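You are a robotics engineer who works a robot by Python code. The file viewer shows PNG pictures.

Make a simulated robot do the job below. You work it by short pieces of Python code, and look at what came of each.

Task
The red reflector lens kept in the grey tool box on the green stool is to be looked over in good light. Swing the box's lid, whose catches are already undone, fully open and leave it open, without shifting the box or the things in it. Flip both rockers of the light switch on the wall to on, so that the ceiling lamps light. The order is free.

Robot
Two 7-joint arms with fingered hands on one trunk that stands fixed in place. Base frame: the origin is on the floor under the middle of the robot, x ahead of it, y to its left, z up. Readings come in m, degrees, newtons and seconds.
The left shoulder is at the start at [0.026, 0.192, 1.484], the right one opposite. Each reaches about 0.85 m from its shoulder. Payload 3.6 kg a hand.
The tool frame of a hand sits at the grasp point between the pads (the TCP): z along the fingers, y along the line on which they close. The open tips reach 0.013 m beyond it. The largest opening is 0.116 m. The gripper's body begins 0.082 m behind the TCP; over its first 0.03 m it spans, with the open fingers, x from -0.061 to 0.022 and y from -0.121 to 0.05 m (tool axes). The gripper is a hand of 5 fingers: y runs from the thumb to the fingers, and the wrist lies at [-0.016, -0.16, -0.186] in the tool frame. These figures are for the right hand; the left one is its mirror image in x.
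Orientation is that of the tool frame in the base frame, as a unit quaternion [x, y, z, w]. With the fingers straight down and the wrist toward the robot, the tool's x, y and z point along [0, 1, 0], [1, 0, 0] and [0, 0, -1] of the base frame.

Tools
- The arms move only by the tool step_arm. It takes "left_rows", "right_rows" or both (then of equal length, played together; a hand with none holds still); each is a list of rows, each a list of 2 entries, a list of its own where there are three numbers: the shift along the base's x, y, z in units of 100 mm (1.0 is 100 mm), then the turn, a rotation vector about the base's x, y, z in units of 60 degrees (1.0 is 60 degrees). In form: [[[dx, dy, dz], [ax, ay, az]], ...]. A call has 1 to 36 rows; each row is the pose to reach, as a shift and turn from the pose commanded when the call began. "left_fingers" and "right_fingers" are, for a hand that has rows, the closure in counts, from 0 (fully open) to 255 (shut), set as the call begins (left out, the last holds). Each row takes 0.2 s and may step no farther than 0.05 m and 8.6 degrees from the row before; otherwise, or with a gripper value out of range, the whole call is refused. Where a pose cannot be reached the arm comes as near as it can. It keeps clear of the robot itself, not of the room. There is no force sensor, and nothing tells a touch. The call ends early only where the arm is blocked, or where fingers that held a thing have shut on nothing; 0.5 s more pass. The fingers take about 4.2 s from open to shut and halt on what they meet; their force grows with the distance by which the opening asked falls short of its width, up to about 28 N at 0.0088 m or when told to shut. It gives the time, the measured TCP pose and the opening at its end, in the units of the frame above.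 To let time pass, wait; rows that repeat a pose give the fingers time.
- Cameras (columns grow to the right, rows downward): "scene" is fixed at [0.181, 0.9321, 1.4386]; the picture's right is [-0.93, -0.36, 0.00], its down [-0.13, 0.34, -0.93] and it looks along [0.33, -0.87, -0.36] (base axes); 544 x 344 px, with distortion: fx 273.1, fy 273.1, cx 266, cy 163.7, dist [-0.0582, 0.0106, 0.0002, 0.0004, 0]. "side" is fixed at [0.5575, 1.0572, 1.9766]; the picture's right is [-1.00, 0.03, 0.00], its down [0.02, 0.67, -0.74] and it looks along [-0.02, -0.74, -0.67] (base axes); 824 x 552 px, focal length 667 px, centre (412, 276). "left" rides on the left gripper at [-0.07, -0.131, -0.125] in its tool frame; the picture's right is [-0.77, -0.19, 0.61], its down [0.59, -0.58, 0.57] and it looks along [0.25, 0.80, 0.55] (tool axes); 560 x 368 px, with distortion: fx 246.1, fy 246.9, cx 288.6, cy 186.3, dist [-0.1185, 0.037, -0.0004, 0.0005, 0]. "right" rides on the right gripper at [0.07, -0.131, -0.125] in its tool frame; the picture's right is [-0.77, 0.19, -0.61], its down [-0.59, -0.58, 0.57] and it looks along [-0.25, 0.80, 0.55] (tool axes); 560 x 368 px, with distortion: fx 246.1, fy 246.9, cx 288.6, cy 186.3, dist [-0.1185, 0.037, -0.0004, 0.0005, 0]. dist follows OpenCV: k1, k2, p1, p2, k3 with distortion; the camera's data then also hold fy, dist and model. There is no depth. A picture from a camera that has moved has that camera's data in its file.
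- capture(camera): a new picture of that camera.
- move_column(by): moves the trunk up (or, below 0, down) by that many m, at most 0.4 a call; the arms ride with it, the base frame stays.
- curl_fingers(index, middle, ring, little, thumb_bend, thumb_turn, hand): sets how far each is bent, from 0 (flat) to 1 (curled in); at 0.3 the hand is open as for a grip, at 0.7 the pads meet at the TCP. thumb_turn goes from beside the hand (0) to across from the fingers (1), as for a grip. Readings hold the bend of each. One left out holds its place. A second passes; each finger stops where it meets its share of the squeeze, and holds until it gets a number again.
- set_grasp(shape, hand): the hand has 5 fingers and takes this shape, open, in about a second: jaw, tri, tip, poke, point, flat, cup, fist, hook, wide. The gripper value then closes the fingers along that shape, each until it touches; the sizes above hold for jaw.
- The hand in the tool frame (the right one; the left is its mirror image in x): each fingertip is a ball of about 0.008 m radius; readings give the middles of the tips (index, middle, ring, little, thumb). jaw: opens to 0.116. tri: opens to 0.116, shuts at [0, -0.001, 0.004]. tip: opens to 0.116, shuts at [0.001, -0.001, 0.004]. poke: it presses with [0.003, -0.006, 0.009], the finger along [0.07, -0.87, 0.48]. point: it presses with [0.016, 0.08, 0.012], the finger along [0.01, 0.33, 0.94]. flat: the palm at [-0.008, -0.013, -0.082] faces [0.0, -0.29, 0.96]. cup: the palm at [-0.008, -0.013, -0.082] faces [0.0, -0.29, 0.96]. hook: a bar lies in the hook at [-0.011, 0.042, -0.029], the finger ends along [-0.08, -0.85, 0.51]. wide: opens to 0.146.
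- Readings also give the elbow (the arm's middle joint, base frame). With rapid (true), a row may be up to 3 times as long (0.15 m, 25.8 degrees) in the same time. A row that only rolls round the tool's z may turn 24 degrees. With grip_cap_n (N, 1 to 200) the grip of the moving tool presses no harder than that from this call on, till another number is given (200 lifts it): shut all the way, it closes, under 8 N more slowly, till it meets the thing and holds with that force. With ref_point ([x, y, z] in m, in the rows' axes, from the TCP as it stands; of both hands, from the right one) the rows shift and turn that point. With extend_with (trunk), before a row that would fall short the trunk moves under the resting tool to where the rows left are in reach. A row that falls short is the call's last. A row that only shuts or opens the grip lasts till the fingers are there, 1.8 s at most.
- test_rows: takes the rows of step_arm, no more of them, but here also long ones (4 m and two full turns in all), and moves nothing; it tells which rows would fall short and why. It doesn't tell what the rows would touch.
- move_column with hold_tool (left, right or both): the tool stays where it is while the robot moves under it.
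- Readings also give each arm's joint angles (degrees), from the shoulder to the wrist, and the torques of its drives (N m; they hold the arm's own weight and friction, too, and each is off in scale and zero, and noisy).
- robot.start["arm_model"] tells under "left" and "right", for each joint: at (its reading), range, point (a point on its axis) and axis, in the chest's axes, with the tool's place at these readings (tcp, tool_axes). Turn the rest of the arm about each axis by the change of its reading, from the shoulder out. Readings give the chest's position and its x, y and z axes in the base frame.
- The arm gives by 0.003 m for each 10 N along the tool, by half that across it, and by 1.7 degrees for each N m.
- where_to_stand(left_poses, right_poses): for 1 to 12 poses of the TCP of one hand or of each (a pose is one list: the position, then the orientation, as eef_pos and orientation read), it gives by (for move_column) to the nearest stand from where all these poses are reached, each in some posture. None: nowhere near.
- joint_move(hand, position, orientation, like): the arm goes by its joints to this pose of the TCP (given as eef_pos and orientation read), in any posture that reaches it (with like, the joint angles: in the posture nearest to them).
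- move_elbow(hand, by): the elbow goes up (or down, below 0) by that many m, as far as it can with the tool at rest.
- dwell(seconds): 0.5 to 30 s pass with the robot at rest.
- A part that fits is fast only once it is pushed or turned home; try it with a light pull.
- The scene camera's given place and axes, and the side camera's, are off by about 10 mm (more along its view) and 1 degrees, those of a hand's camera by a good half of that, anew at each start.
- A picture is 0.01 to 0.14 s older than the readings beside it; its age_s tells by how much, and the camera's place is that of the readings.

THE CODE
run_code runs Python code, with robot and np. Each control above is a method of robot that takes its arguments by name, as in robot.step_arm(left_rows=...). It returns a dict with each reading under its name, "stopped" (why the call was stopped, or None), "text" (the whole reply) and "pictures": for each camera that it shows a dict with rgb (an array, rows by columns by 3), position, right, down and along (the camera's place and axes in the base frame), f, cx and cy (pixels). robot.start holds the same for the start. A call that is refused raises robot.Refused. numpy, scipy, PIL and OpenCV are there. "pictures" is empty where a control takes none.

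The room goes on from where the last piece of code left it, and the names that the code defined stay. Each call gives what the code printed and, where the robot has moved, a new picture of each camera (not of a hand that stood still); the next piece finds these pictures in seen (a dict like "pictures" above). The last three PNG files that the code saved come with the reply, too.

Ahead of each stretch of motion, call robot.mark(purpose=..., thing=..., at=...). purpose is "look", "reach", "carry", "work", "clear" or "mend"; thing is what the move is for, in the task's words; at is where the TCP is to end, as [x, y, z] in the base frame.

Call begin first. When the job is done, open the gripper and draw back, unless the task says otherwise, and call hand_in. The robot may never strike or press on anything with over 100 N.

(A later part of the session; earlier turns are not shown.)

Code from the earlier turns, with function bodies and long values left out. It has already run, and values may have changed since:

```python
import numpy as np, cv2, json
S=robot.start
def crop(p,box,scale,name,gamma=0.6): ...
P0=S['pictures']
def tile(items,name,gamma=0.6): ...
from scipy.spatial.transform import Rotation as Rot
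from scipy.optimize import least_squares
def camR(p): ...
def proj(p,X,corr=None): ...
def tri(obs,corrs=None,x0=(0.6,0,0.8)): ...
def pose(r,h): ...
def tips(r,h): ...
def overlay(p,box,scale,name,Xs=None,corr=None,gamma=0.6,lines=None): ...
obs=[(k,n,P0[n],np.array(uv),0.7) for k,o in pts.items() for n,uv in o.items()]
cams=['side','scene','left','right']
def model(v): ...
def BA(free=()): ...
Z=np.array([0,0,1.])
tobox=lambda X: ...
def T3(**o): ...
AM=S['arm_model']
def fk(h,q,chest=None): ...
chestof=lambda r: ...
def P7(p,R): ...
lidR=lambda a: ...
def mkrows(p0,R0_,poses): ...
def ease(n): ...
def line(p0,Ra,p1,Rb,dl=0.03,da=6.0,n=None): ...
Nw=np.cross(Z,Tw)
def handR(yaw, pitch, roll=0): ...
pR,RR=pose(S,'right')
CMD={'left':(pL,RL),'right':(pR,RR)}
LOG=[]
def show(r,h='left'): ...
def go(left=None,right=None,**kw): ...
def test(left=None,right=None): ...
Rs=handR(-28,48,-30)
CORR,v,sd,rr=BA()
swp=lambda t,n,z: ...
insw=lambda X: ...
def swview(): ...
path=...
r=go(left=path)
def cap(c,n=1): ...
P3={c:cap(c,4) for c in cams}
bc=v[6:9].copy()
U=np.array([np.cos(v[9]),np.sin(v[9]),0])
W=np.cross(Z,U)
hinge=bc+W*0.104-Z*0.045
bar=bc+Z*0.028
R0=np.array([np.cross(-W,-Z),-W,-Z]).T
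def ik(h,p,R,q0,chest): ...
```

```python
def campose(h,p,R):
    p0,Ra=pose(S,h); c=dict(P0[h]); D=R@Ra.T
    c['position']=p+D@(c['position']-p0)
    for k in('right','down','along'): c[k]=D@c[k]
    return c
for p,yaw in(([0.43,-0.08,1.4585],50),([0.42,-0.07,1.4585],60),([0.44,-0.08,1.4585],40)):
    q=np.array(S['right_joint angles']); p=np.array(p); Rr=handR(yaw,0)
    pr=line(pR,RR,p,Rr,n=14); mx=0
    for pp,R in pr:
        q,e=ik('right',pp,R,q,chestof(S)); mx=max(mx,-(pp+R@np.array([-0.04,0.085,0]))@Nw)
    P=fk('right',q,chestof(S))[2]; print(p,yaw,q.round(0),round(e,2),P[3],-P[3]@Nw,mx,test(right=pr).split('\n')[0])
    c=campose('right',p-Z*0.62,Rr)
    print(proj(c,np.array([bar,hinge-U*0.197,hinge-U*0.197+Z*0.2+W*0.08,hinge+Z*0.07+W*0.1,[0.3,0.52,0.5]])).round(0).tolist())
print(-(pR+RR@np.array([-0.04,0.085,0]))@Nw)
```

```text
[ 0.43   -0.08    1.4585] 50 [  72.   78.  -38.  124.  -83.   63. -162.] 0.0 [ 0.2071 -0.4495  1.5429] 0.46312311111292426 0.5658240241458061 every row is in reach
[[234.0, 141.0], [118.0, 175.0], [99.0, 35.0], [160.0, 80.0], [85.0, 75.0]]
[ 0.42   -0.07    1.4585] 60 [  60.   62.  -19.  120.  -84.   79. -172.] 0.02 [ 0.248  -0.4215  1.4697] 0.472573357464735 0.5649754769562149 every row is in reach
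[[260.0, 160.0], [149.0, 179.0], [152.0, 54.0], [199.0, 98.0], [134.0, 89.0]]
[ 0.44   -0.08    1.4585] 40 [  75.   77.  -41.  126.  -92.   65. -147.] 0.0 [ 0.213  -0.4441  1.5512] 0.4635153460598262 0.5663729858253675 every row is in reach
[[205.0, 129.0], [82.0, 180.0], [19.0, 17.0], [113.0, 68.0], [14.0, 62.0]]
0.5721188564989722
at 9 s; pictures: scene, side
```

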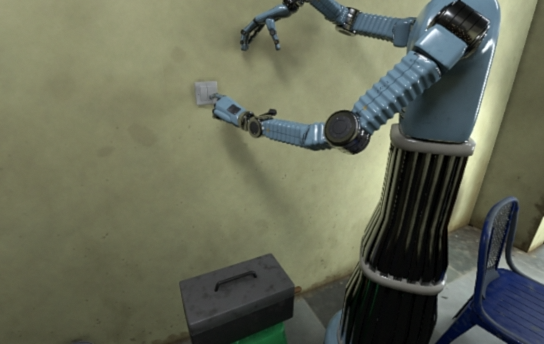

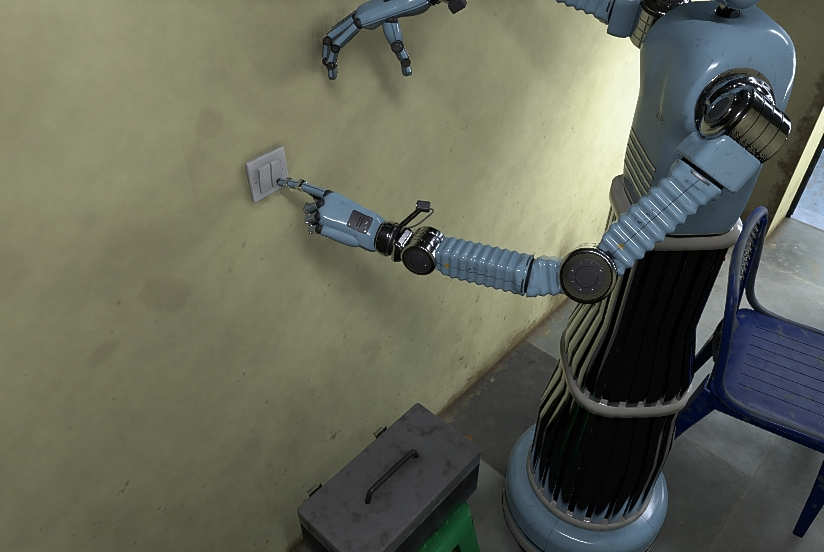

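```python
def bez(p0,Ra,pc,p1,Rb,n,rpow=1.0):
    rv=Rot.from_matrix(Rb@Ra.T).as_rotvec()
    return [((1-s)**2*p0+2*s*(1-s)*pc+s*s*p1,Rot.from_rotvec(rv*s**rpow).as_matrix()@Ra) for s in ease(n)]
Rg=lidR(12)@R0
phov=np.r_[bar[:2],1.345]
pl=bez(*CMD['left'],CMD['left'][0]+Nw*0.14+Z*0.02,phov,Rg,14,1.2)
pr=bez(pR,RR,pR+np.array([-0.08,0.04,0]),np.array([0.43,-0.075,1.4585]),handR(45,0),14)
tt=test(left=pl,right=pr); print(tt)
if 'every row is in reach' in tt:
    robot.mark(purpose='clear',thing='light switch',at=[float(a) for a in phov])
    r=go(left=pl,right=pr); show(r); print(r['right_elbow'],r['right_joint angles'])
    if r['stopped'] is None and -np.array(r['right_elbow'])@Nw<0.48:
        robot.mark(purpose='reach',thing="tool box's lid",at=[float(a) for a in phov-Z*0.36])
        robot.set_grasp(shape='jaw',hand='left')
        P4={c:cap(c) for c in cams}
        r=robot.move_column(by=-0.36); LOG.append(r); show(r); print(r['right_elbow'],r['right_eef_pos'])
```

```text
every row is in reach
left fingertips at the last pose, as now bent (base frame): [[0.616, 0.166, 1.357], [0.553, 0.263, 1.394], [0.56, 0.277, 1.399], [0.567, 0.287, 1.404], [0.576, 0.201, 1.389]]
right fingertips at the last pose, as now bent (base frame): [[0.47, -0.022, 1.454], [0.483, -0.035, 1.454], [0.496, -0.048, 1.459], [0.508, -0.059, 1.479], [0.382, -0.122, 1.455]]
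stopped None t 13.2
  left_eef_pos [0.5726, 0.2287, 1.3455]
  left_orientation [0.917, 0.385, 0.041, 0.096]
  left_finger_gap 0.0
  left_shape point
  left_bend [0.23, 1.0, 1.0, 1.0, 1.0, 0.88]
  left_fingertips [[-0.016, 0.0772, 0.0054], [0.0102, -0.0271, -0.0541], [0.0261, -0.0308, -0.0596], [0.037, -0.0317, -0.066], [-0.0187, 0.0299, -0.037]]
  left_joint angles [112.4, 80.7, -133.4, 94.8, 19.6, 23.2, 83.1]
  left_joint torques [14.16, -0.79, 6.26, -2.35, 0.62, 0.44, -0.13]
  left_elbow [0.1928, 0.4307, 1.6306]
  trunk travel left (down, up) [-0.676, 0.087]
  chest position [0.0014, -0.0, 1.4834]
  chest axes [[1.0, 0.0, -0.0022], [0.0, 1.0, -0.0001], [0.0022, 0.0001, 1.0]]
[0.2117, -0.445, 1.5484] [73.7, 77.3, -39.8, 126.1, -87.7, 63.9, -153.1]
stopped None t 19.6
  left_eef_pos [0.5729, 0.2283, 0.986]
  left_orientation [0.918, 0.384, 0.041, 0.095]
  left_finger_gap 0.1163
  left_shape jaw
  left_bend [0.3, 0.3, 0.3, 0.31, 0.3, 0.98]
  left_fingertips [[-0.0089, 0.0654, 0.0051], [0.0101, 0.0659, 0.0053], [0.0285, 0.0671, 0.0005], [0.044, 0.0662, -0.0199], [0.0001, -0.0664, 0.0035]]
  left_joint angles [118.5, 94.1, -126.0, 106.0, -5.7, 18.8, 102.5]
  left_joint torques [11.38, -1.92, 7.29, -1.43, 0.62, -0.18, -0.16]
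  left_elbow [0.1899, 0.4591, 1.2469]
  trunk travel left (down, up) [-0.316, 0.447]
  chest position [0.0439, 0.0008, 1.1233]
  chest axes [[0.9894, 0.0, -0.1453], [0.0, 1.0, -0.0001], [0.1453, 0.0001, 0.9894]]
[0.2591, -0.4484, 1.1546] [0.4289, -0.0756, 1.1004]
at 20 s; pictures: scene, right, left, side
```

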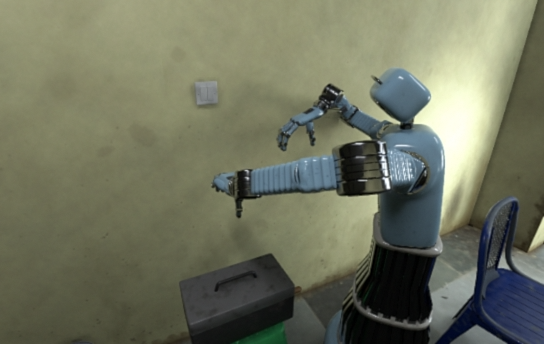

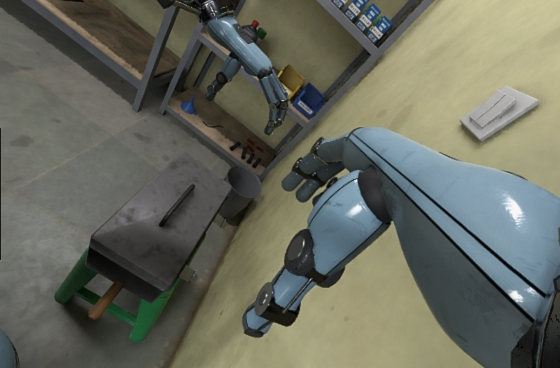

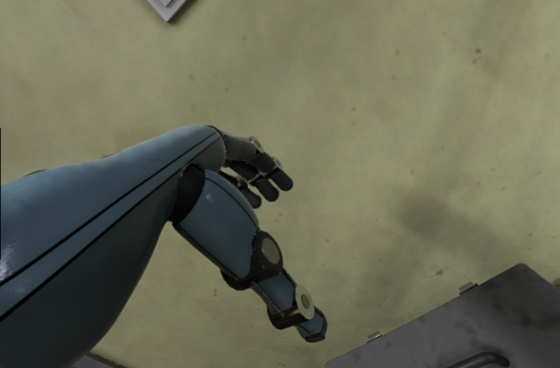

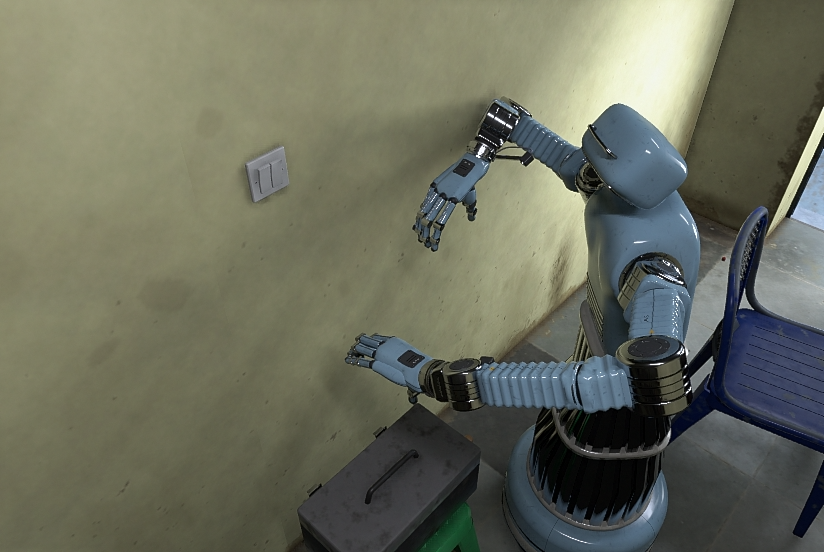

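```python
import re
r5=r; P5={c:cap(c,3) for c in cams}
for h in CMD: CMD[h]=pose(r,h)
show(r,'right')
wl=np.array([.016,-.16,-.186])
def probe(x,z):
    R=handR(0,45); p=np.array([x,0.25,z])-R@wl
    t=test(left=line(*CMD['left'],p,R,n=4)).split('\n')[0]
    if 'every row' in t: return 0.0,t
    m=re.search(r'trunk moved by (-?[\d.]+)',t)
    return (float(m.group(1)) if m else None),t
for z in(1.12,0.95,0.8):
    print(z,[(round(x,2),probe(x,z)[0]) for x in np.arange(0.58,0.86,0.02)])
```

```text
stopped None t 19.6
  right_eef_pos [0.4289, -0.0756, 1.1004]
  right_orientation [0.383, 0.924, -0.001, -0.001]
  right_finger_gap 0.1158
  right_shape jaw
  right_bend [0.3, 0.3, 0.3, 0.3, 0.3, 0.98]
  right_fingertips [[0.0087, 0.0656, 0.0053], [-0.01, 0.0658, 0.0046], [-0.0279, 0.0657, -0.0005], [-0.0443, 0.0663, -0.0197], [-0.0002, -0.0671, 0.0039]]
  right_joint angles [70.9, 76.3, -21.3, 133.9, -88.3, 73.9, -146.9]
  right_joint torques [13.96, 4.51, 5.11, -1.92, -0.98, -1.22, -0.05]
  right_elbow [0.2591, -0.4484, 1.1546]
  trunk travel left (down, up) [-0.316, 0.447]
  chest position [0.0439, 0.0008, 1.1233]
  chest axes [[0.9894, 0.0, -0.1453], [0.0, 1.0, -0.0001], [0.1453, 0.0001, 0.9894]]
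1.12 [(np.float64(0.58), 0.0), (np.float64(0.6), 0.0), (np.float64(0.62), 0.0), (np.float64(0.64), 0.0), (np.float64(0.66), 0.0), (np.float64(0.68), 0.0), (np.float64(0.7), -0.05), (np.float64(0.72), -0.15), (np.float64(0.74), None), (np.float64(0.76), None), (np.float64(0.78), None), (np.float64(0.8), None), (np.float64(0.82), None), (np.float64(0.84), None), (np.float64(0.86), None)]
0.95 [(np.float64(0.58), 0.0), (np.float64(0.6), 0.0), (np.float64(0.62), 0.0), (np.float64(0.64), 0.0), (np.float64(0.66), -0.1), (np.float64(0.68), -0.15), (np.float64(0.7), -0.2), (np.float64(0.72), -0.25), (np.float64(0.74), -0.15), (np.float64(0.76), -0.2), (np.float64(0.78), -0.25), (np.float64(0.8), None), (np.float64(0.82), None), (np.float64(0.84), None), (np.float64(0.86), None)]
0.8 [(np.float64(0.58), 0.0), (np.float64(0.6), -0.1), (np.float64(0.62), -0.1), (np.float64(0.64), -0.15), (np.float64(0.66), -0.15), (np.float64(0.68), -0.2), (np.float64(0.7), -0.2), (np.float64(0.72), -0.25), (np.float64(0.74), -0.3), (np.float64(0.76), -0.3), (np.float64(0.78), -0.25), (np.float64(0.8), -0.3), (np.float64(0.82), None), (np.float64(0.84), None), (np.float64(0.86), None)]
at 20 s; pictures: scene, side
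```

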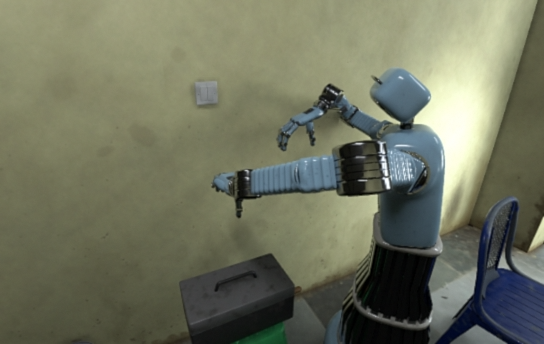

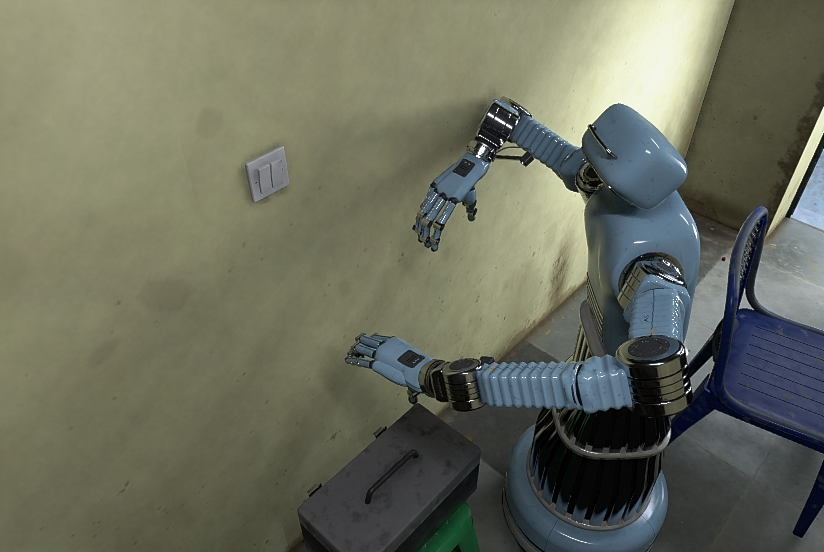

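```python
def chest_at(d):
    a=8.35+84*d; return np.array([0.001+0.297*np.sin(np.radians(a)),0,1.1233-d]),Rot.from_euler('y',a,degrees=True).as_matrix()
def elbow_to(h,p,R,q,ch,dz):
    lo,hi=np.array(AM[h]['range']).T; z0=fk(h,q,ch)[2][3][2]
    for s in np.linspace(0,1,8)[1:]:
        def f(x):
            a,b,P=fk(h,x,ch); return np.r_[(a-p)*1000,np.degrees(Rot.from_matrix(b@R.T).as_rotvec())*3,(P[3][2]-z0-dz*s)*30]
        q=least_squares(f,np.clip(q,lo+1e-3,hi-1e-3),bounds=(lo,hi)).x
    return q
qR=np.array(r5['right_joint angles']); qL=np.array(r5['left_joint angles'])
p,R=CMD['right']
for dz in(0,0.1,0.18,0.25,-0.15):
    q1=elbow_to('right',p,R,qR,chest_at(0),dz); P=fk('right',q1,chest_at(0))[2]; print('dz',dz,q1.round(0),P[3],round(-P[3]@Nw,3))
    for hold in(0,1):
        q=q1.copy(); ns=[]
        for d in np.linspace(0,0.24,7)[1:]:
            q,e=ik('right',p-Z*d*(1-hold),R,q,chest_at(d)); P=fk('right',q,chest_at(d))[2]; ns.append(-P[3]@Nw)
        print('    hold',hold,q.round(0),round(e,1),P[3],np.round(ns,3))
for d in(0.1,0.15,0.2,0.25,0.3):
    q=qL.copy(); ch=chest_at(d)
    for s in np.linspace(0,1,5): q,e=ik('left',CMD['left'][0]*(1-s)+bar*s,Rg,q,chest_at(d*s))
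    print('d',d,q.round(0),round(e,1))
    for a in np.arange(10,131,10):
        ha=np.interp(a,[0,80,110,130],[12,58,72,75])
        q,e=ik('left',hinge+lidR(a)@(bar-hinge),lidR(ha)@R0,q,ch)
        if a in(80,100,110,120,130): P=fk('left',q,ch)[2]; print('     ',a,q.round(0),round(e,1),P[3],P[5])
crop(P5['right'],(40,140,260,350),4.5,'a.png',0.7)
crop(P4['right'],(0,100,280,368),3.5,'b.png',0.7)
crop(P5['left'],(310,250,560,368),4,'c.png',0.7)
```

```text
dz 0 [  71.   76.  -21.  134.  -88.   74. -147.] [ 0.2587 -0.4481  1.1546] 0.499
    hold 0 [  88.   77.   -0.  144.  -75.   89. -134.] 9.8 [ 0.3731 -0.4385  0.8955] [0.51  0.52  0.53  0.553 0.564 0.574]
    hold 1 [ 141.   69.  -22.  104.  -69.  110. -138.] 0.0 [ 0.3942 -0.3585  1.0542] [0.511 0.521 0.53  0.535 0.536 0.532]
dz 0.1 [ 108.   93.  -69.  136.  -81.   50. -150.] [ 0.1965 -0.4562  1.2546] 0.46
    hold 0 [  88.   77.   -0.  144.  -75.   89. -134.] 9.8 [ 0.3731 -0.4385  0.8955] [0.469 0.478 0.49  0.552 0.564 0.574]
    hold 1 [ 156.   82.  -48.  105.  -59.   95. -145.] 0.0 [ 0.3302 -0.3981  1.076 ] [0.468 0.478 0.49  0.502 0.511 0.515]
dz 0.18 [ 164.   89. -135.  135.  -73.   31. -156.] [ 0.154  -0.4269  1.3346] 0.409
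    hold 0 [ 170.  104. -101.  144.  -67.   57. -149.] 15.4 [ 0.2564 -0.4645  1.0165] [0.425 0.445 0.463 0.479 0.494 0.509]
    hold 1 [ 170.   86.  -68.  106.  -54.   88. -150.] 0.0 [ 0.2956 -0.4084  1.0887] [0.422 0.44  0.455 0.47  0.484 0.497]
dz 0.25 [ 170.   86. -143.  134.  -70.   27. -159.] [ 0.1465 -0.4168  1.3505] 0.397
    hold 0 [ 170.  104. -101.  144.  -67.   57. -149.] 15.4 [ 0.2564 -0.4645  1.0165] [0.424 0.445 0.463 0.479 0.494 0.509]
    hold 1 [ 170.   86.  -68.  106.  -54.   88. -150.] 0.0 [ 0.2956 -0.4084  1.0887] [0.422 0.44  0.455 0.47  0.484 0.497]
dz -0.15 [  64.   38.    4.  133. -103.  115. -151.] [ 0.3454 -0.3283  1.0282] 0.476
    hold 0 [  88.   77.   -0.  144.  -75.   89. -134.] 9.8 [ 0.3731 -0.4385  0.8955] [0.493 0.509 0.525 0.554 0.564 0.574]
    hold 1 [ 138.   64.  -16.  104.  -72.  115. -136.] 0.0 [ 0.4116 -0.3411  1.0487] [0.503 0.521 0.532 0.537 0.537 0.533]
d 0.1 [ 51.  82. -71.  99.  23.  12.  48.] 0.0
      80 [ 13.  71. -49.  70.  37.  83.  26.] 0.0 [0.14   0.4777 0.8913] [0.2989 0.5215 0.6533]
      100 [ 17.  58. -50.  45.  35. 102.  32.] 0.0 [0.1522 0.4391 0.8284] [0.2797 0.5403 0.5891]
      110 [ 21.  41. -14.  18.   3. 115.  47.] 1.2 [0.1783 0.3822 0.7768] [0.2725 0.544  0.556 ]
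      120 [ 20.  40. -10.  17.   1. 115.  46.] 8.8 [0.173  0.3782 0.7723] [0.2545 0.5414 0.5475]
      130 [ 20.  38. -11.  14.   1. 115.  45.] 16.6 [0.1711 0.3734 0.7682] [0.2393 0.5362 0.5388]
d 0.15 [ 57.  93. -71. 110.  31.  10.  44.] 0.0
      80 [ 21.  87. -65.  85.  51.  87.  16.] 0.0 [0.1781 0.498  0.9154] [0.2989 0.5215 0.6534]
      100 [ 21.  75. -65.  67.  50. 103.  20.] 0.0 [0.1727 0.4813 0.8515] [0.2797 0.5403 0.5891]
      110 [ 22.  67. -65.  54.  50. 110.  25.] 0.0 [0.1745 0.4621 0.8119] [0.2745 0.5454 0.5533]
      120 [ 22.  59. -61.  42.  47. 115.  30.] 0.0 [0.1739 0.4401 0.7782] [0.2685 0.5514 0.5282]
      130 [ 17.  41.  -4.  27.   1. 115.  49.] 2.5 [0.1599 0.3907 0.7244] [0.2613 0.5521 0.5065]
d 0.2 [ 83. 104. -93. 119.  43.  11.  37.] 0.0
      80 [  59.   99. -111.   96.   61.   98.    8.] 0.0 [0.2352 0.4942 0.9345] [0.2989 0.5215 0.6534]
      100 [  51.   87. -110.   82.   64.  115.    8.] 0.0 [0.2474 0.4887 0.8721] [0.2797 0.5403 0.5891]
      110 [ 32.  81. -84.  72.  59. 115.  14.] 0.0 [0.213  0.4882 0.8304] [0.2745 0.5454 0.5534]
      120 [ 24.  75. -71.  64.  55. 115.  19.] 0.0 [0.1921 0.4808 0.7984] [0.2685 0.5514 0.5283]
      130 [ 19.  67. -58.  54.  48. 115.  25.] 0.0 [0.1734 0.4651 0.7611] [0.265  0.5548 0.5016]
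d 0.25 [ 129.  115. -128.  125.   -6.   10.   86.] 0.0
      80 [ 100.  110. -147.  104.   56.   97.   10.] 0.0 [0.2287 0.491  0.9326] [0.2989 0.5215 0.6534]
      100 [  59.   98. -115.   93.   61.  115.    6.] 0.0 [0.2544 0.4945 0.8738] [0.2797 0.5403 0.5891]
      110 [ 29.  93. -79.  86.  58. 115.  10.] 0.0 [0.222  0.5    0.8344] [0.2745 0.5454 0.5534]
      120 [ 20.  87. -67.  79.  55. 115.  14.] 0.0 [0.2033 0.4985 0.8053] [0.2685 0.5514 0.5283]
      130 [ 16.  80. -59.  72.  52. 115.  18.] 0.0 [0.1869 0.4922 0.7732] [0.265  0.5548 0.5016]
d 0.3 [ 130.  125. -113.  130.  -44.   17.  128.] 0.0
      80 [ 133.  143. -147.  110.   31.   74.   37.] 0.0 [0.0918 0.4714 0.8494] [0.2989 0.5215 0.6534]
      100 [  95.  109. -147.  101.   57.  115.    7.] 0.0 [0.2536 0.4914 0.8732] [0.2797 0.5403 0.5891]
      110 [  3. 102. -50.  95.  58. 115.  10.] 0.0 [0.2238 0.5021 0.835 ] [0.2745 0.5454 0.5534]
      120 [  3.  96. -47.  90.  55. 115.  12.] 0.0 [0.2076 0.5047 0.8074] [0.2685 0.5514 0.5283]
      130 [  4.  89. -46.  84.  52. 115.  15.] 0.0 [0.1938 0.5036 0.7775] [0.265  0.5548 0.5016]
at 20 s; pictures: a.png, b.png, c.png
```

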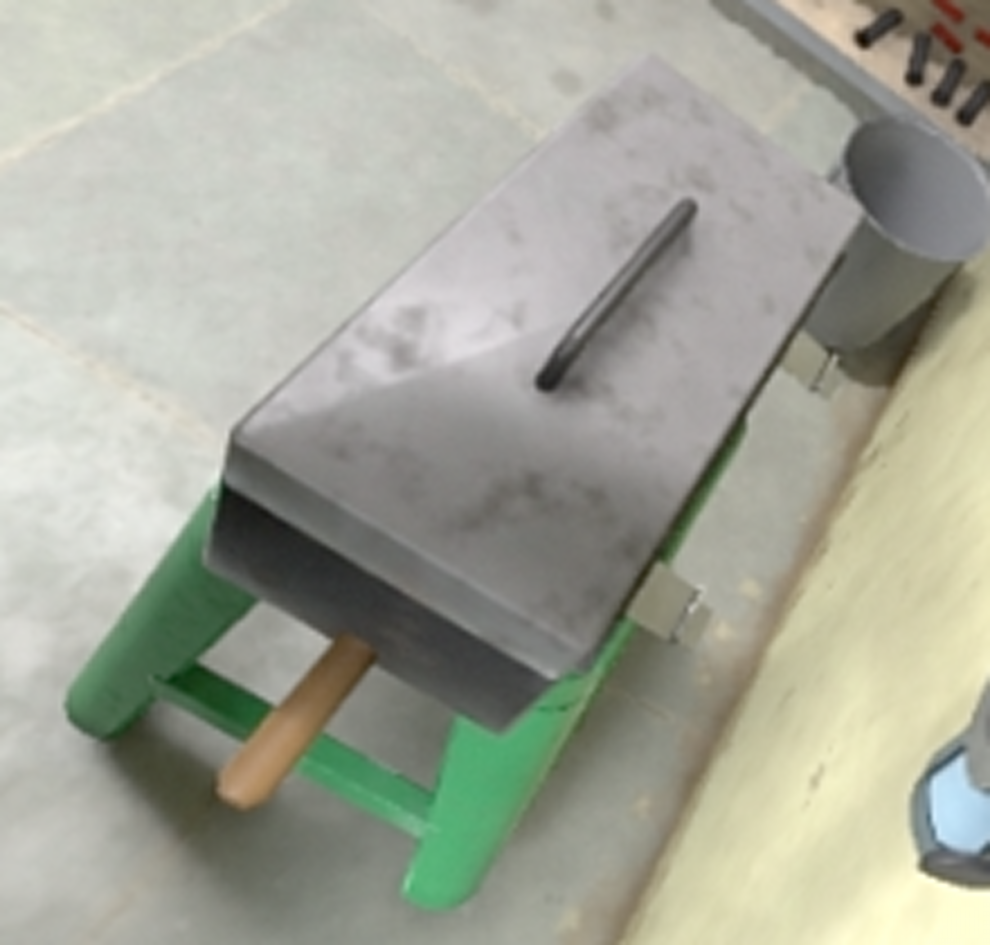

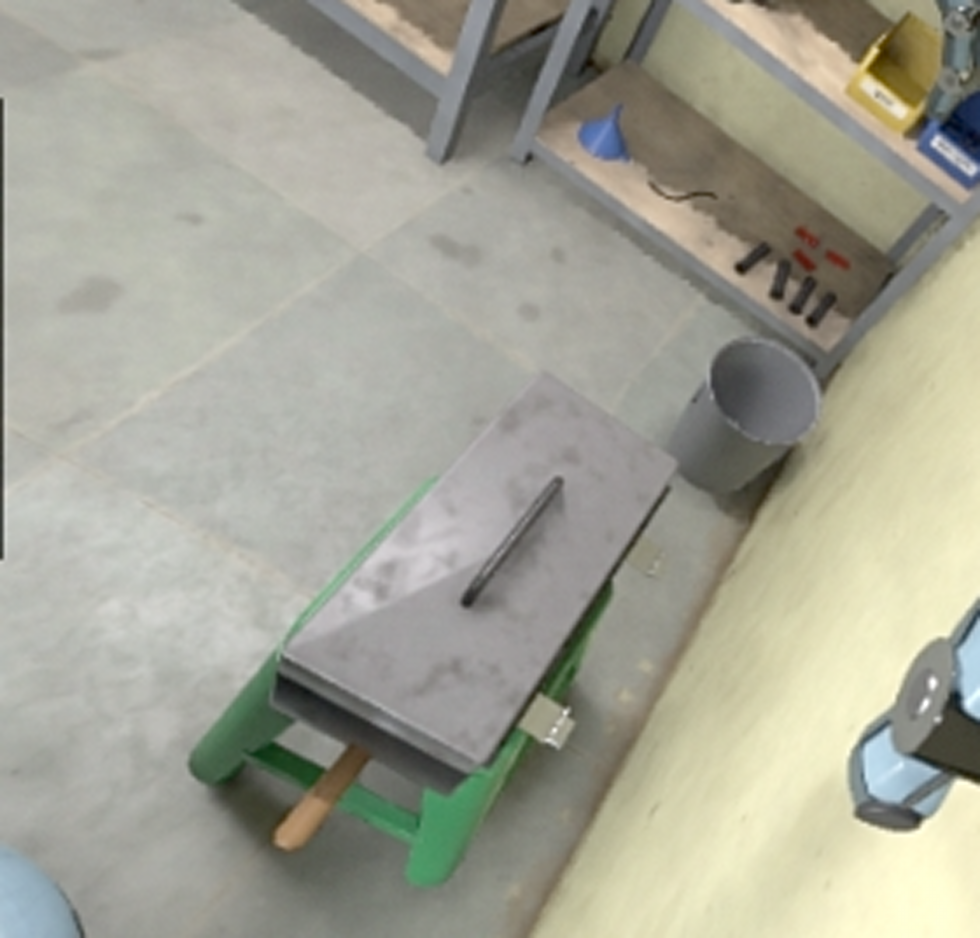

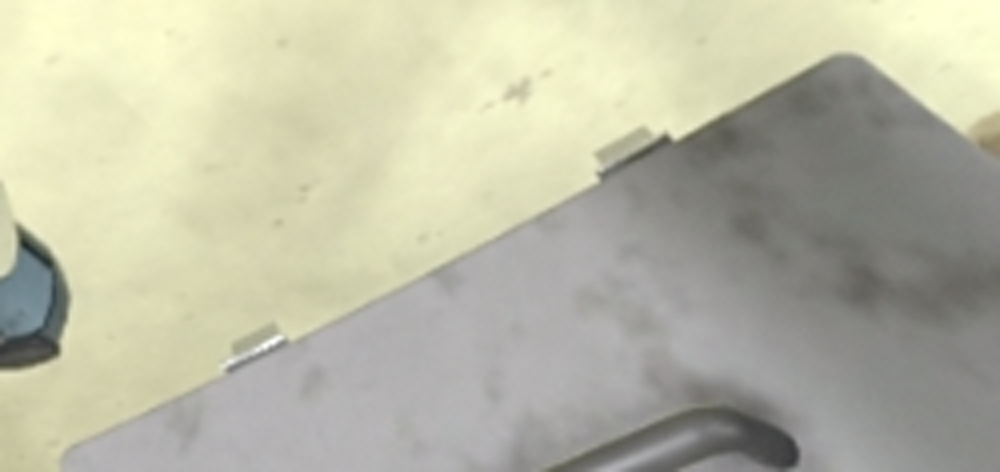

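```python
hd,res=tri([('scene',P5['scene'],np.array([402,95])),('side',P5['side'],np.array([635,155]))],CORR); print('head',hd,res)
c0=chest_at(0); hl=c0[1].T@(hd-c0[0]); c1=chest_at(0.15); hd1=c1[0]+c1[1]@hl; print(hl,hd1)
p,R=CMD['right']; cam=p+R@np.array([.07,-.131,-.125]); print('now',cam-hd,'ride',cam-Z*.15-hd1,'hold',cam-hd1, 'cam in chest',c0[1].T@(cam-c0[0]),c1[1].T@(cam-Z*.15-c1[0]))
for dz in(0.12,0.17):
  q1=elbow_to('right',p,R,qR,chest_at(0),dz)
  for sh in([0,0,0],[0.05,0.03,0],[0.05,0.03,-0.06],[0.07,0.03,-0.04]):
    q=q1.copy(); ns=[]; sh=np.array(sh)
    for s in(.33,.66,1): q,e=ik('right',p+sh*s,R,q,c0); ns.append(-fk('right',q,c0)[2][3]@Nw)
    for d in np.linspace(0,0.15,5)[1:]:
        q,e=ik('right',p+sh-Z*d,R,q,chest_at(d)); P=fk('right',q,chest_at(d))[2]; ns.append(-P[3]@Nw)
    print(dz,sh,q.round(0),round(e,1),np.round(ns,3))
    c=campose('right',p+sh-Z*0.15,R)
    print('      ',proj(c,np.array([bar,hinge-U*0.197,hinge-U*0.197+Z*0.2+W*0.08,hinge+Z*0.07+W*0.1,[0.3,0.52,0.5]])).round(0).tolist())
for k,uv in dict(A=(583,652),B=(233,436),C=(865,207),D=(652,54),H2=(546,384)).items():
    obs.append((k,'right',P5['right'],np.array([40+uv[0]/4.5,140+uv[1]/4.5]),0.7))
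for k,uv in dict(A=(484,762),B=(281,655),C=(679,463),D=(546,372),H2=(467,601)).items():
    obs.append((k,'right',P4['right'],np.array([0+uv[0]/3.5,100+uv[1]/3.5]),0.7))
for k,uv in dict(A=(847,51),C=(58,455),H2=(783,460)).items():
    obs.append((k,'left',P5['left'],np.array([310+uv[0]/4,250+uv[1]/4]),0.9))
CORR,v,sd,rr=BA(); print(v,sd,CORR); print(rr.fun[-60:].round(1))
```

```text
head [ 0.0981 -0.0097  1.318 ] [-1.2071  0.5967  0.762  -0.3736]
[ 0.0251 -0.0097  0.2004] [ 0.2023 -0.0097  1.1515]
now [ 0.189  -0.1088 -0.0921] ride [ 0.0848 -0.1088 -0.0757] hold [ 0.0848 -0.1088  0.0743] cam in chest [ 0.2255 -0.1185  0.1367] [ 0.1313 -0.1185  0.1601]
0.12 [0 0 0] [  80.   85.   -9.  144.  -81.   76. -138.] 0.1 [0.449 0.449 0.449 0.459 0.468 0.481 0.537]
       [[202.0, 168.0], [96.0, 213.0], [65.0, 108.0], [128.0, 116.0], [55.0, 107.0]]
0.12 [0.05 0.03 0.  ] [ 134.   92.  -80.  138.  -84.   51. -140.] 0.0 [0.455 0.46  0.464 0.475 0.486 0.497 0.507]
       [[185.0, 177.0], [64.0, 229.0], [8.0, 115.0], [104.0, 121.0], [26.0, 111.0]]
0.12 [ 0.05  0.03 -0.06] [ 126.   92.  -84.  144. -100.   45. -132.] 0.0 [0.458 0.466 0.474 0.485 0.495 0.506 0.516]
       [[195.0, 161.0], [66.0, 212.0], [1.0, 71.0], [110.0, 99.0], [25.0, 91.0]]
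0.12 [ 0.07  0.03 -0.04] [ 128.   91.  -84.  138.  -94.   46. -138.] 0.0 [0.458 0.466 0.473 0.484 0.495 0.505 0.516]
       [[182.0, 166.0], [49.0, 219.0], [-33.0, 79.0], [96.0, 105.0], [11.0, 95.0]]
0.17 [0 0 0] [ 170.  102. -116.  144.  -75.   48. -148.] 4.6 [0.417 0.417 0.417 0.431 0.445 0.46  0.475]
       [[202.0, 168.0], [96.0, 213.0], [65.0, 108.0], [128.0, 116.0], [55.0, 107.0]]
0.17 [0.05 0.03 0.  ] [ 170.   90. -123.  138.  -82.   38. -143.] 0.0 [0.417 0.418 0.419 0.432 0.445 0.459 0.473]
       [[185.0, 177.0], [64.0, 229.0], [8.0, 115.0], [104.0, 121.0], [26.0, 111.0]]
0.17 [ 0.05  0.03 -0.06] [ 161.   89. -125.  143. -103.   33. -128.] 0.0 [0.42  0.425 0.431 0.445 0.459 0.473 0.487]
       [[195.0, 161.0], [66.0, 212.0], [1.0, 71.0], [110.0, 99.0], [25.0, 91.0]]
0.17 [ 0.07  0.03 -0.04] [ 165.   87. -127.  138.  -93.   31. -137.] 0.0 [0.42  0.424 0.428 0.44  0.453 0.467 0.481]
       [[182.0, 166.0], [49.0, 219.0], [-33.0, 79.0], [96.0, 105.0], [11.0, 95.0]]
[ 0.7833 -0.0074  1.2939  0.7948  0.0809  0.0828  0.5718  0.2292  0.6241  0.79    0.3928  0.2021  0.1591  0.0274  0.004  -0.026   0.0117] [0.0009 0.0007 0.0008 0.0114 0.0007 0.0007 0.0014 0.0013 0.0023 0.0031 0.0014 0.0012 0.0015 0.0007 0.001  0.0007 0.001 ] {'side': array([ 0.0066, -0.0052, -0.0017,  0.0027, -0.0015,  0.0032]), 'scene': array([-0.0096,  0.0011,  0.0134, -0.0106,  0.01  ,  0.0044]), 'left': array([ 0.0029, -0.0024,  0.0057,  0.0002, -0.0077, -0.0068]), 'right': array([ 0.0051, -0.0013, -0.0018,  0.0046, -0.0079, -0.0072])}
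[ 0.1  0.   0.4  0.  -0.  -0.1  0.9 -0.3 -0.4 -0.6 -0.7  1.6 -2.1 -0.6 -0.5  0.5  0.8  0.2  1.7 -1.2  0.8  0.8 -1.3  0.1  0.8  1.1  1.7  0.8  0.9  0.7 -1.1
 -1.6 -0.1 -0.  -0.6 -0.5 -0.3 -0.3  0.9  0.1  0.1  0.3 -0.2  0.5 -0.3  0.1  0.5  0.3  0.7  0.1 -0.2 -0.  -0.3 -0.2 -0.4  0.6 -0.1 -0.2  0.2  0.1]
at 20 s; pictures: none, as the robot has not moved
```

```python
bc=v[6:9].copy(); U=np.array([np.cos(v[9]),np.sin(v[9]),0]); W=np.cross(Z,U)
hinge=bc+W*0.103-Z*0.045; bar=bc+Z*0.028
robot.mark(purpose='reach',thing="tool box's lid",at=[float(bar[0]),float(bar[1]),0.735])
r=robot.move_elbow(hand='right',by=0.17); print(r['stopped'],r['right_elbow'],-np.array(r['right_elbow'])@Nw,r['right_joint angles'])
if -np.array(r['right_elbow'])@Nw<0.44:
    pl=line(*CMD['left'],np.r_[bar[:2],0.885],Rg,n=7); pr=line(*CMD['right'],CMD['right'][0]+[0.045,0.015,-0.01],CMD['right'][1],n=7)
    r=go(left=pl,right=pr,left_fingers=150); print(r['stopped'],r['right_elbow'],-np.array(r['right_elbow'])@Nw)
    P6={c:cap(c) for c in cams}; r6=r
    if r['stopped'] is None and -np.array(r['right_elbow'])@Nw<0.44:
        r=robot.move_column(by=-0.15); LOG.append(r); show(r); print(r['right_elbow'],-np.array(r['right_elbow'])@Nw,r['right_eef_pos'])
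```

```text
None [0.1606, -0.4315, 1.3244] 0.4174041941697719 [158.3, 90.6, -128.2, 135.0, -74.9, 33.7, -154.8]
None [0.2047, -0.4125, 1.3219] 0.43544674910078196
stopped the arm was blocked; the commanded pose is now the measured one t 26.3
  left_eef_pos [0.5715, 0.2291, 0.7421]
  left_orientation [0.917, 0.384, 0.037, 0.096]
  left_finger_gap 0.0475
  left_shape jaw
  left_bend [0.54, 0.54, 0.53, 0.54, 0.54, 1.0]
  left_fingertips [[-0.0093, 0.0313, 0.0048], [0.0101, 0.0321, 0.0039], [0.0262, 0.0327, -0.0014], [0.0445, 0.0351, -0.0162], [0.0006, -0.0321, 0.0058]]
  left_joint angles [78.2, 99.6, -87.6, 113.5, 4.9, 11.0, 79.4]
  left_joint torques [9.47, 7.12, 6.62, 0.73, 0.21, 0.5, -0.07]
  left_elbow [0.2198, 0.4821, 1.041]
  trunk travel left (down, up) [-0.179, 0.584]
  chest position [0.0899, 0.0015, 0.9865]
  chest axes [[0.9537, -0.0004, -0.3006], [0.0002, 1.0, -0.0007], [0.3006, 0.0006, 0.9537]]
[0.2714, -0.4502, 1.093] 0.5094024652415912 [0.476, -0.0582, 0.9461]
at 26 s; pictures: scene, right, left, side
```

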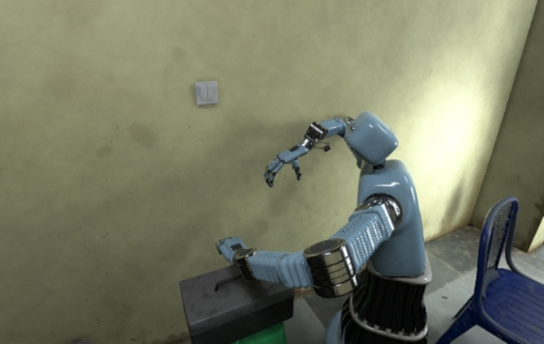

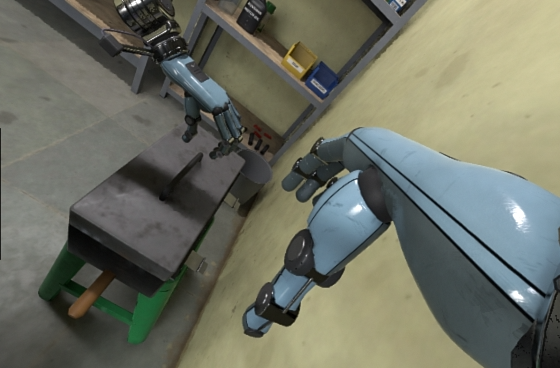

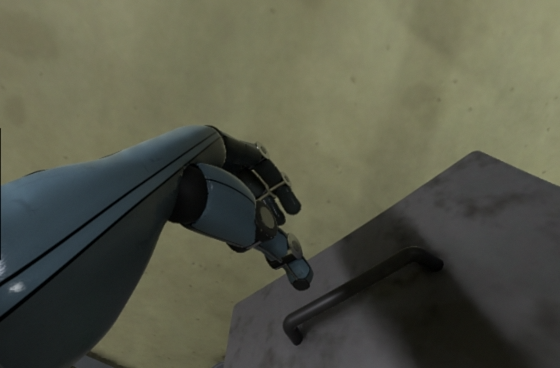

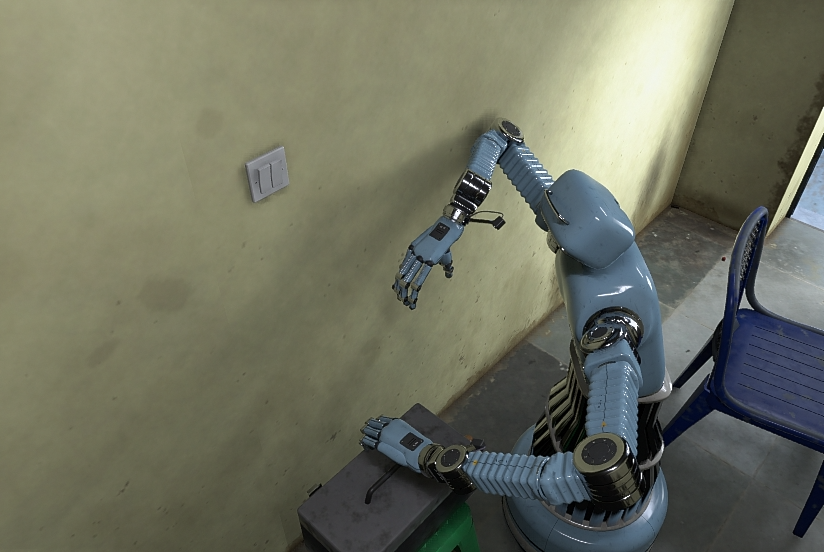

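```python
r7=r; print(r['text']); print(r6['right_joint torques'],r6['right_joint angles'])
for h in CMD: CMD[h]=pose(r,h)
P7={c:cap(c,3) for c in cams}
crop(P7['side'],(380,100,660,320),4,'a.png',0.8)
qR=np.array(r['right_joint angles']); ch=chestof(r); p,R=CMD['right']
for dz in(0.03,0.06,0.09,0.12):
    q1=elbow_to('right',p,R,qR,ch,dz); P=fk('right',q1,ch)[2]; print('dz',dz,q1.round(0),P[3],round(-P[3]@Nw,3))
crop(P7['left'],(200,130,560,368),3,'b.png',0.6)
```

```text
t: 26.3
left_eef_pos: [0.5715, 0.2291, 0.7421]
left_orientation: [0.917, 0.384, 0.037, 0.096]
left_finger_gap: 0.0475
left_shape: jaw
left_bend: [0.54, 0.54, 0.53, 0.54, 0.54, 1.0]
left_fingertips: [[-0.0093, 0.0313, 0.0048], [0.0101, 0.0321, 0.0039], [0.0262, 0.0327, -0.0014], [0.0445, 0.0351, -0.0162], [0.0006, -0.0321, 0.0058]]
left_joint angles: [78.2, 99.6, -87.6, 113.5, 4.9, 11.0, 79.4]
left_joint torques: [9.47, 7.12, 6.62, 0.73, 0.21, 0.5, -0.07]
left_elbow: [0.2198, 0.4821, 1.041]
right_eef_pos: [0.476, -0.0582, 0.9461]
right_orientation: [0.385, 0.923, -0.002, -0.006]
right_finger_gap: 0.1158
right_shape: jaw
right_bend: [0.3, 0.3, 0.3, 0.3, 0.3, 0.98]
right_fingertips: [[0.0087, 0.0656, 0.0053], [-0.01, 0.0658, 0.0046], [-0.0279, 0.0657, -0.0005], [-0.0443, 0.0663, -0.0197], [-0.0002, -0.0671, 0.0039]]
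right_joint angles: [106.8, 91.1, -58.4, 136.8, -86.6, 54.3, -143.5]
right_joint torques: [13.13, 2.5, 5.51, -2.94, -0.81, -1.13, 0.02]
right_elbow: [0.2714, -0.4502, 1.093]
trunk travel left (down, up): [-0.179, 0.584]
chest position: [0.0899, 0.0015, 0.9865]
chest axes: [[0.9537, -0.0004, -0.3006], [0.0002, 1.0, -0.0007], [0.3006, 0.0006, 0.9537]]
stopped: the arm was blocked; the commanded pose is now the measured one
[14.57, -0.68, 5.1, -3.15, -0.55, -1.32, -0.01] [142.7, 84.4, -116.2, 127.8, -78.3, 32.5, -153.8]
dz 0.03 [ 126.   93.  -82.  137.  -86.   47. -144.] [ 0.2549 -0.4454  1.1233] 0.494
dz 0.06 [ 148.   93. -107.  137.  -85.   40. -145.] [ 0.2396 -0.4372  1.1533] 0.478
dz 0.09 [ 166.   89. -129.  136.  -82.   33. -146.] [ 0.2249 -0.4245  1.1833] 0.458
dz 0.12 [ 170.   88. -133.  136.  -82.   31. -147.] [ 0.2212 -0.4204  1.1912] 0.453
at 26 s; pictures: a.png, b.png
```

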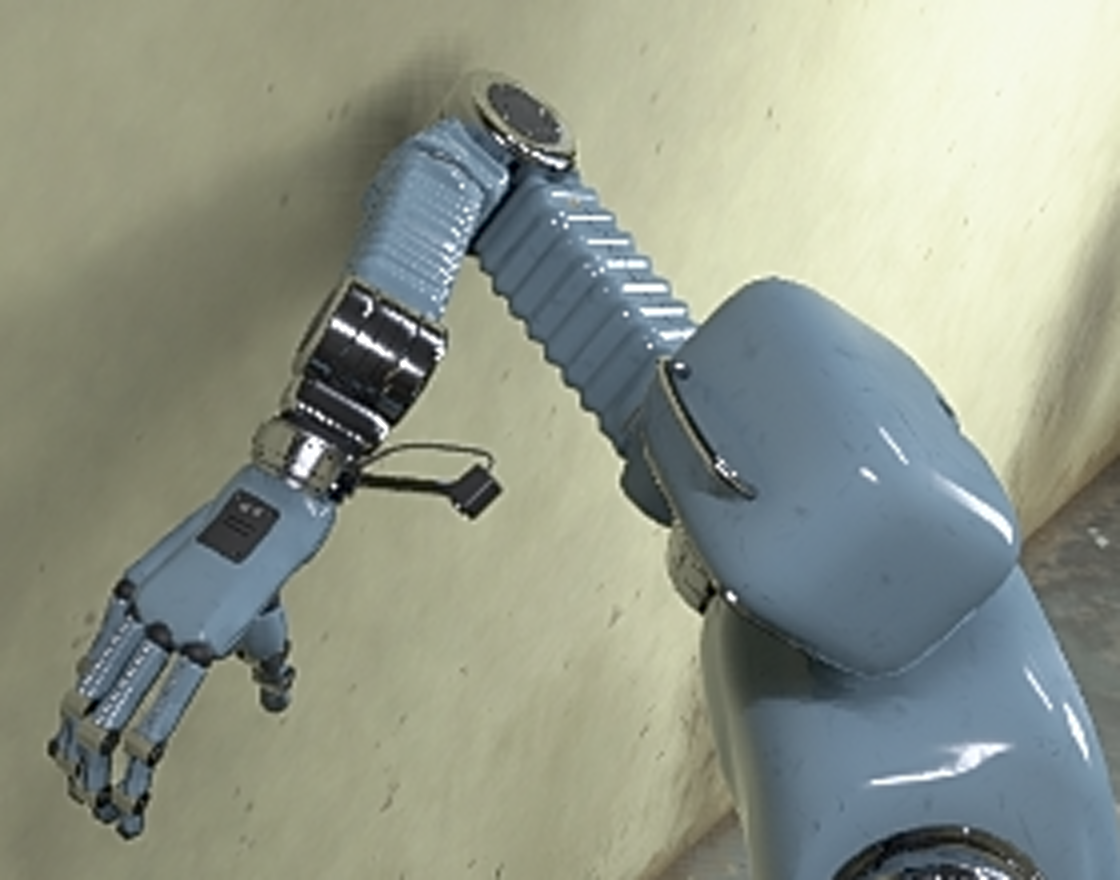

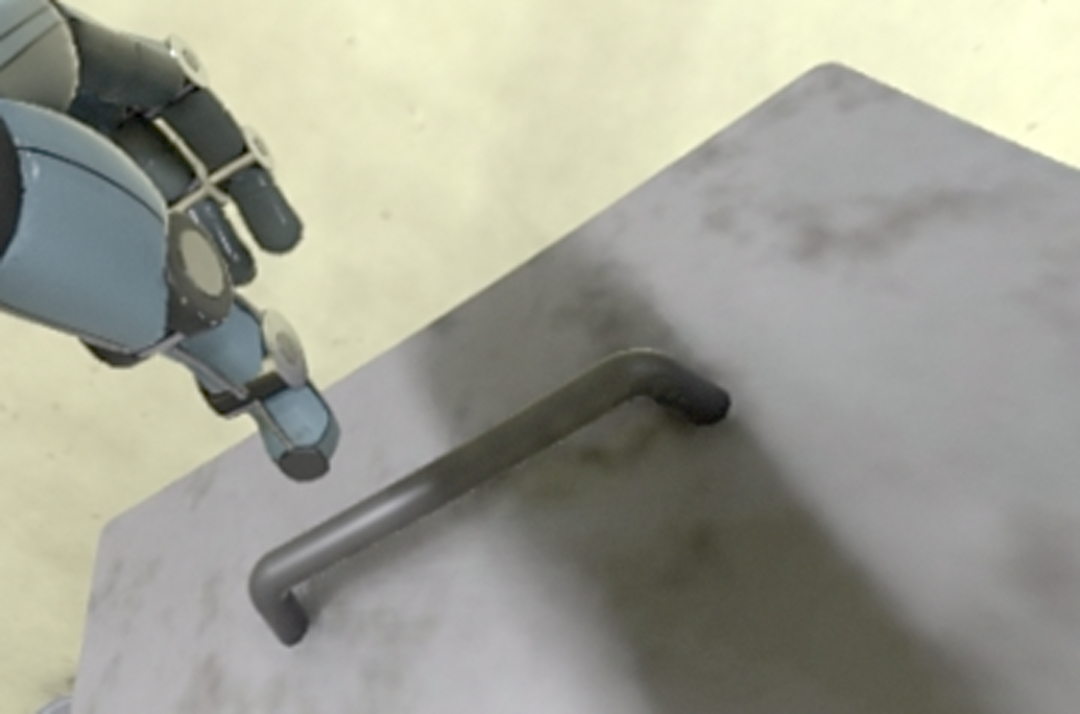

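```python
robot.mark(purpose='mend',thing='right elbow, off the wall',at=[float(a) for a in CMD['right'][0]])
r=robot.move_elbow(hand='right',by=0.085); LOG.append(r); print(r['stopped'],r['right_elbow'],-np.array(r['right_elbow'])@Nw,r['right_joint angles'],r['right_joint torques']); show(r)
r8=r; P8={c:cap(c,3) for c in cams}
for h in CMD: CMD[h]=pose(r,h)
def boxlines(a=0,sk=0.045,hz=0.028,hw=0.103):
    L,Wd=v[10]/2,v[11]/2; hg=bc+W*hw-Z*sk
    f=lambda u,w,z: hg+lidR(a)@(bc+U*u+W*w+Z*z-hg)
    cs=[(-L,-Wd),(L,-Wd),(L,Wd),(-L,Wd)]; ls=[]
    for i in range(4):
        ls+=[(f(*cs[i],0),f(*cs[i-1],0)),(f(*cs[i],-sk),f(*cs[i-1],-sk)),(f(*cs[i],0),f(*cs[i],-sk))]
    hp=[(-0.08,0,0),(-0.068,0,hz),(0.068,0,hz),(0.08,0,0)]
    return ls+[(f(*hp[i]),f(*hp[i+1])) for i in range(3)]
overlay(P8['left'],(200,130,560,368),3.5,'a.png',tips(r,'left'),CORR['left'],lines=boxlines())
overlay(P8['right'],(50,80,270,310),4.5,'b.png',tips(r,'left'),CORR['right'],lines=boxlines())
overlay(P3['scene'],(165,240,315,344),7,'c.png',None,CORR['scene'],lines=boxlines())
```

```text
None [0.2293, -0.4304, 1.1725] 0.4655294091416521 [161.3, 90.8, -122.7, 136.8, -83.3, 35.6, -145.8] [11.33, -2.82, 5.32, -2.88, -0.67, -1.09, 0.0]
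stopped None t 28.1
  left_eef_pos [0.5715, 0.2291, 0.7418]
  left_orientation [0.917, 0.385, 0.038, 0.094]
  left_finger_gap 0.0475
  left_shape jaw
  left_bend [0.54, 0.54, 0.53, 0.54, 0.54, 1.0]
  left_fingertips [[-0.0093, 0.0313, 0.0048], [0.0101, 0.0321, 0.0039], [0.0262, 0.0327, -0.0014], [0.0445, 0.0351, -0.0162], [0.0006, -0.0321, 0.0058]]
  left_joint angles [78.2, 99.6, -87.7, 113.5, 5.0, 11.0, 79.2]
  left_joint torques [9.68, 6.47, 6.71, 0.77, 0.31, 0.41, -0.09]
  left_elbow [0.2207, 0.4841, 1.0411]
  trunk travel left (down, up) [-0.179, 0.584]
  chest position [0.0905, 0.0, 0.9859]
  chest axes [[0.9537, -0.0001, -0.3008], [0.0001, 1.0, 0.0], [0.3008, 0.0, 0.9537]]
at 28 s; pictures: scene, side, a.png, b.png, c.png
```

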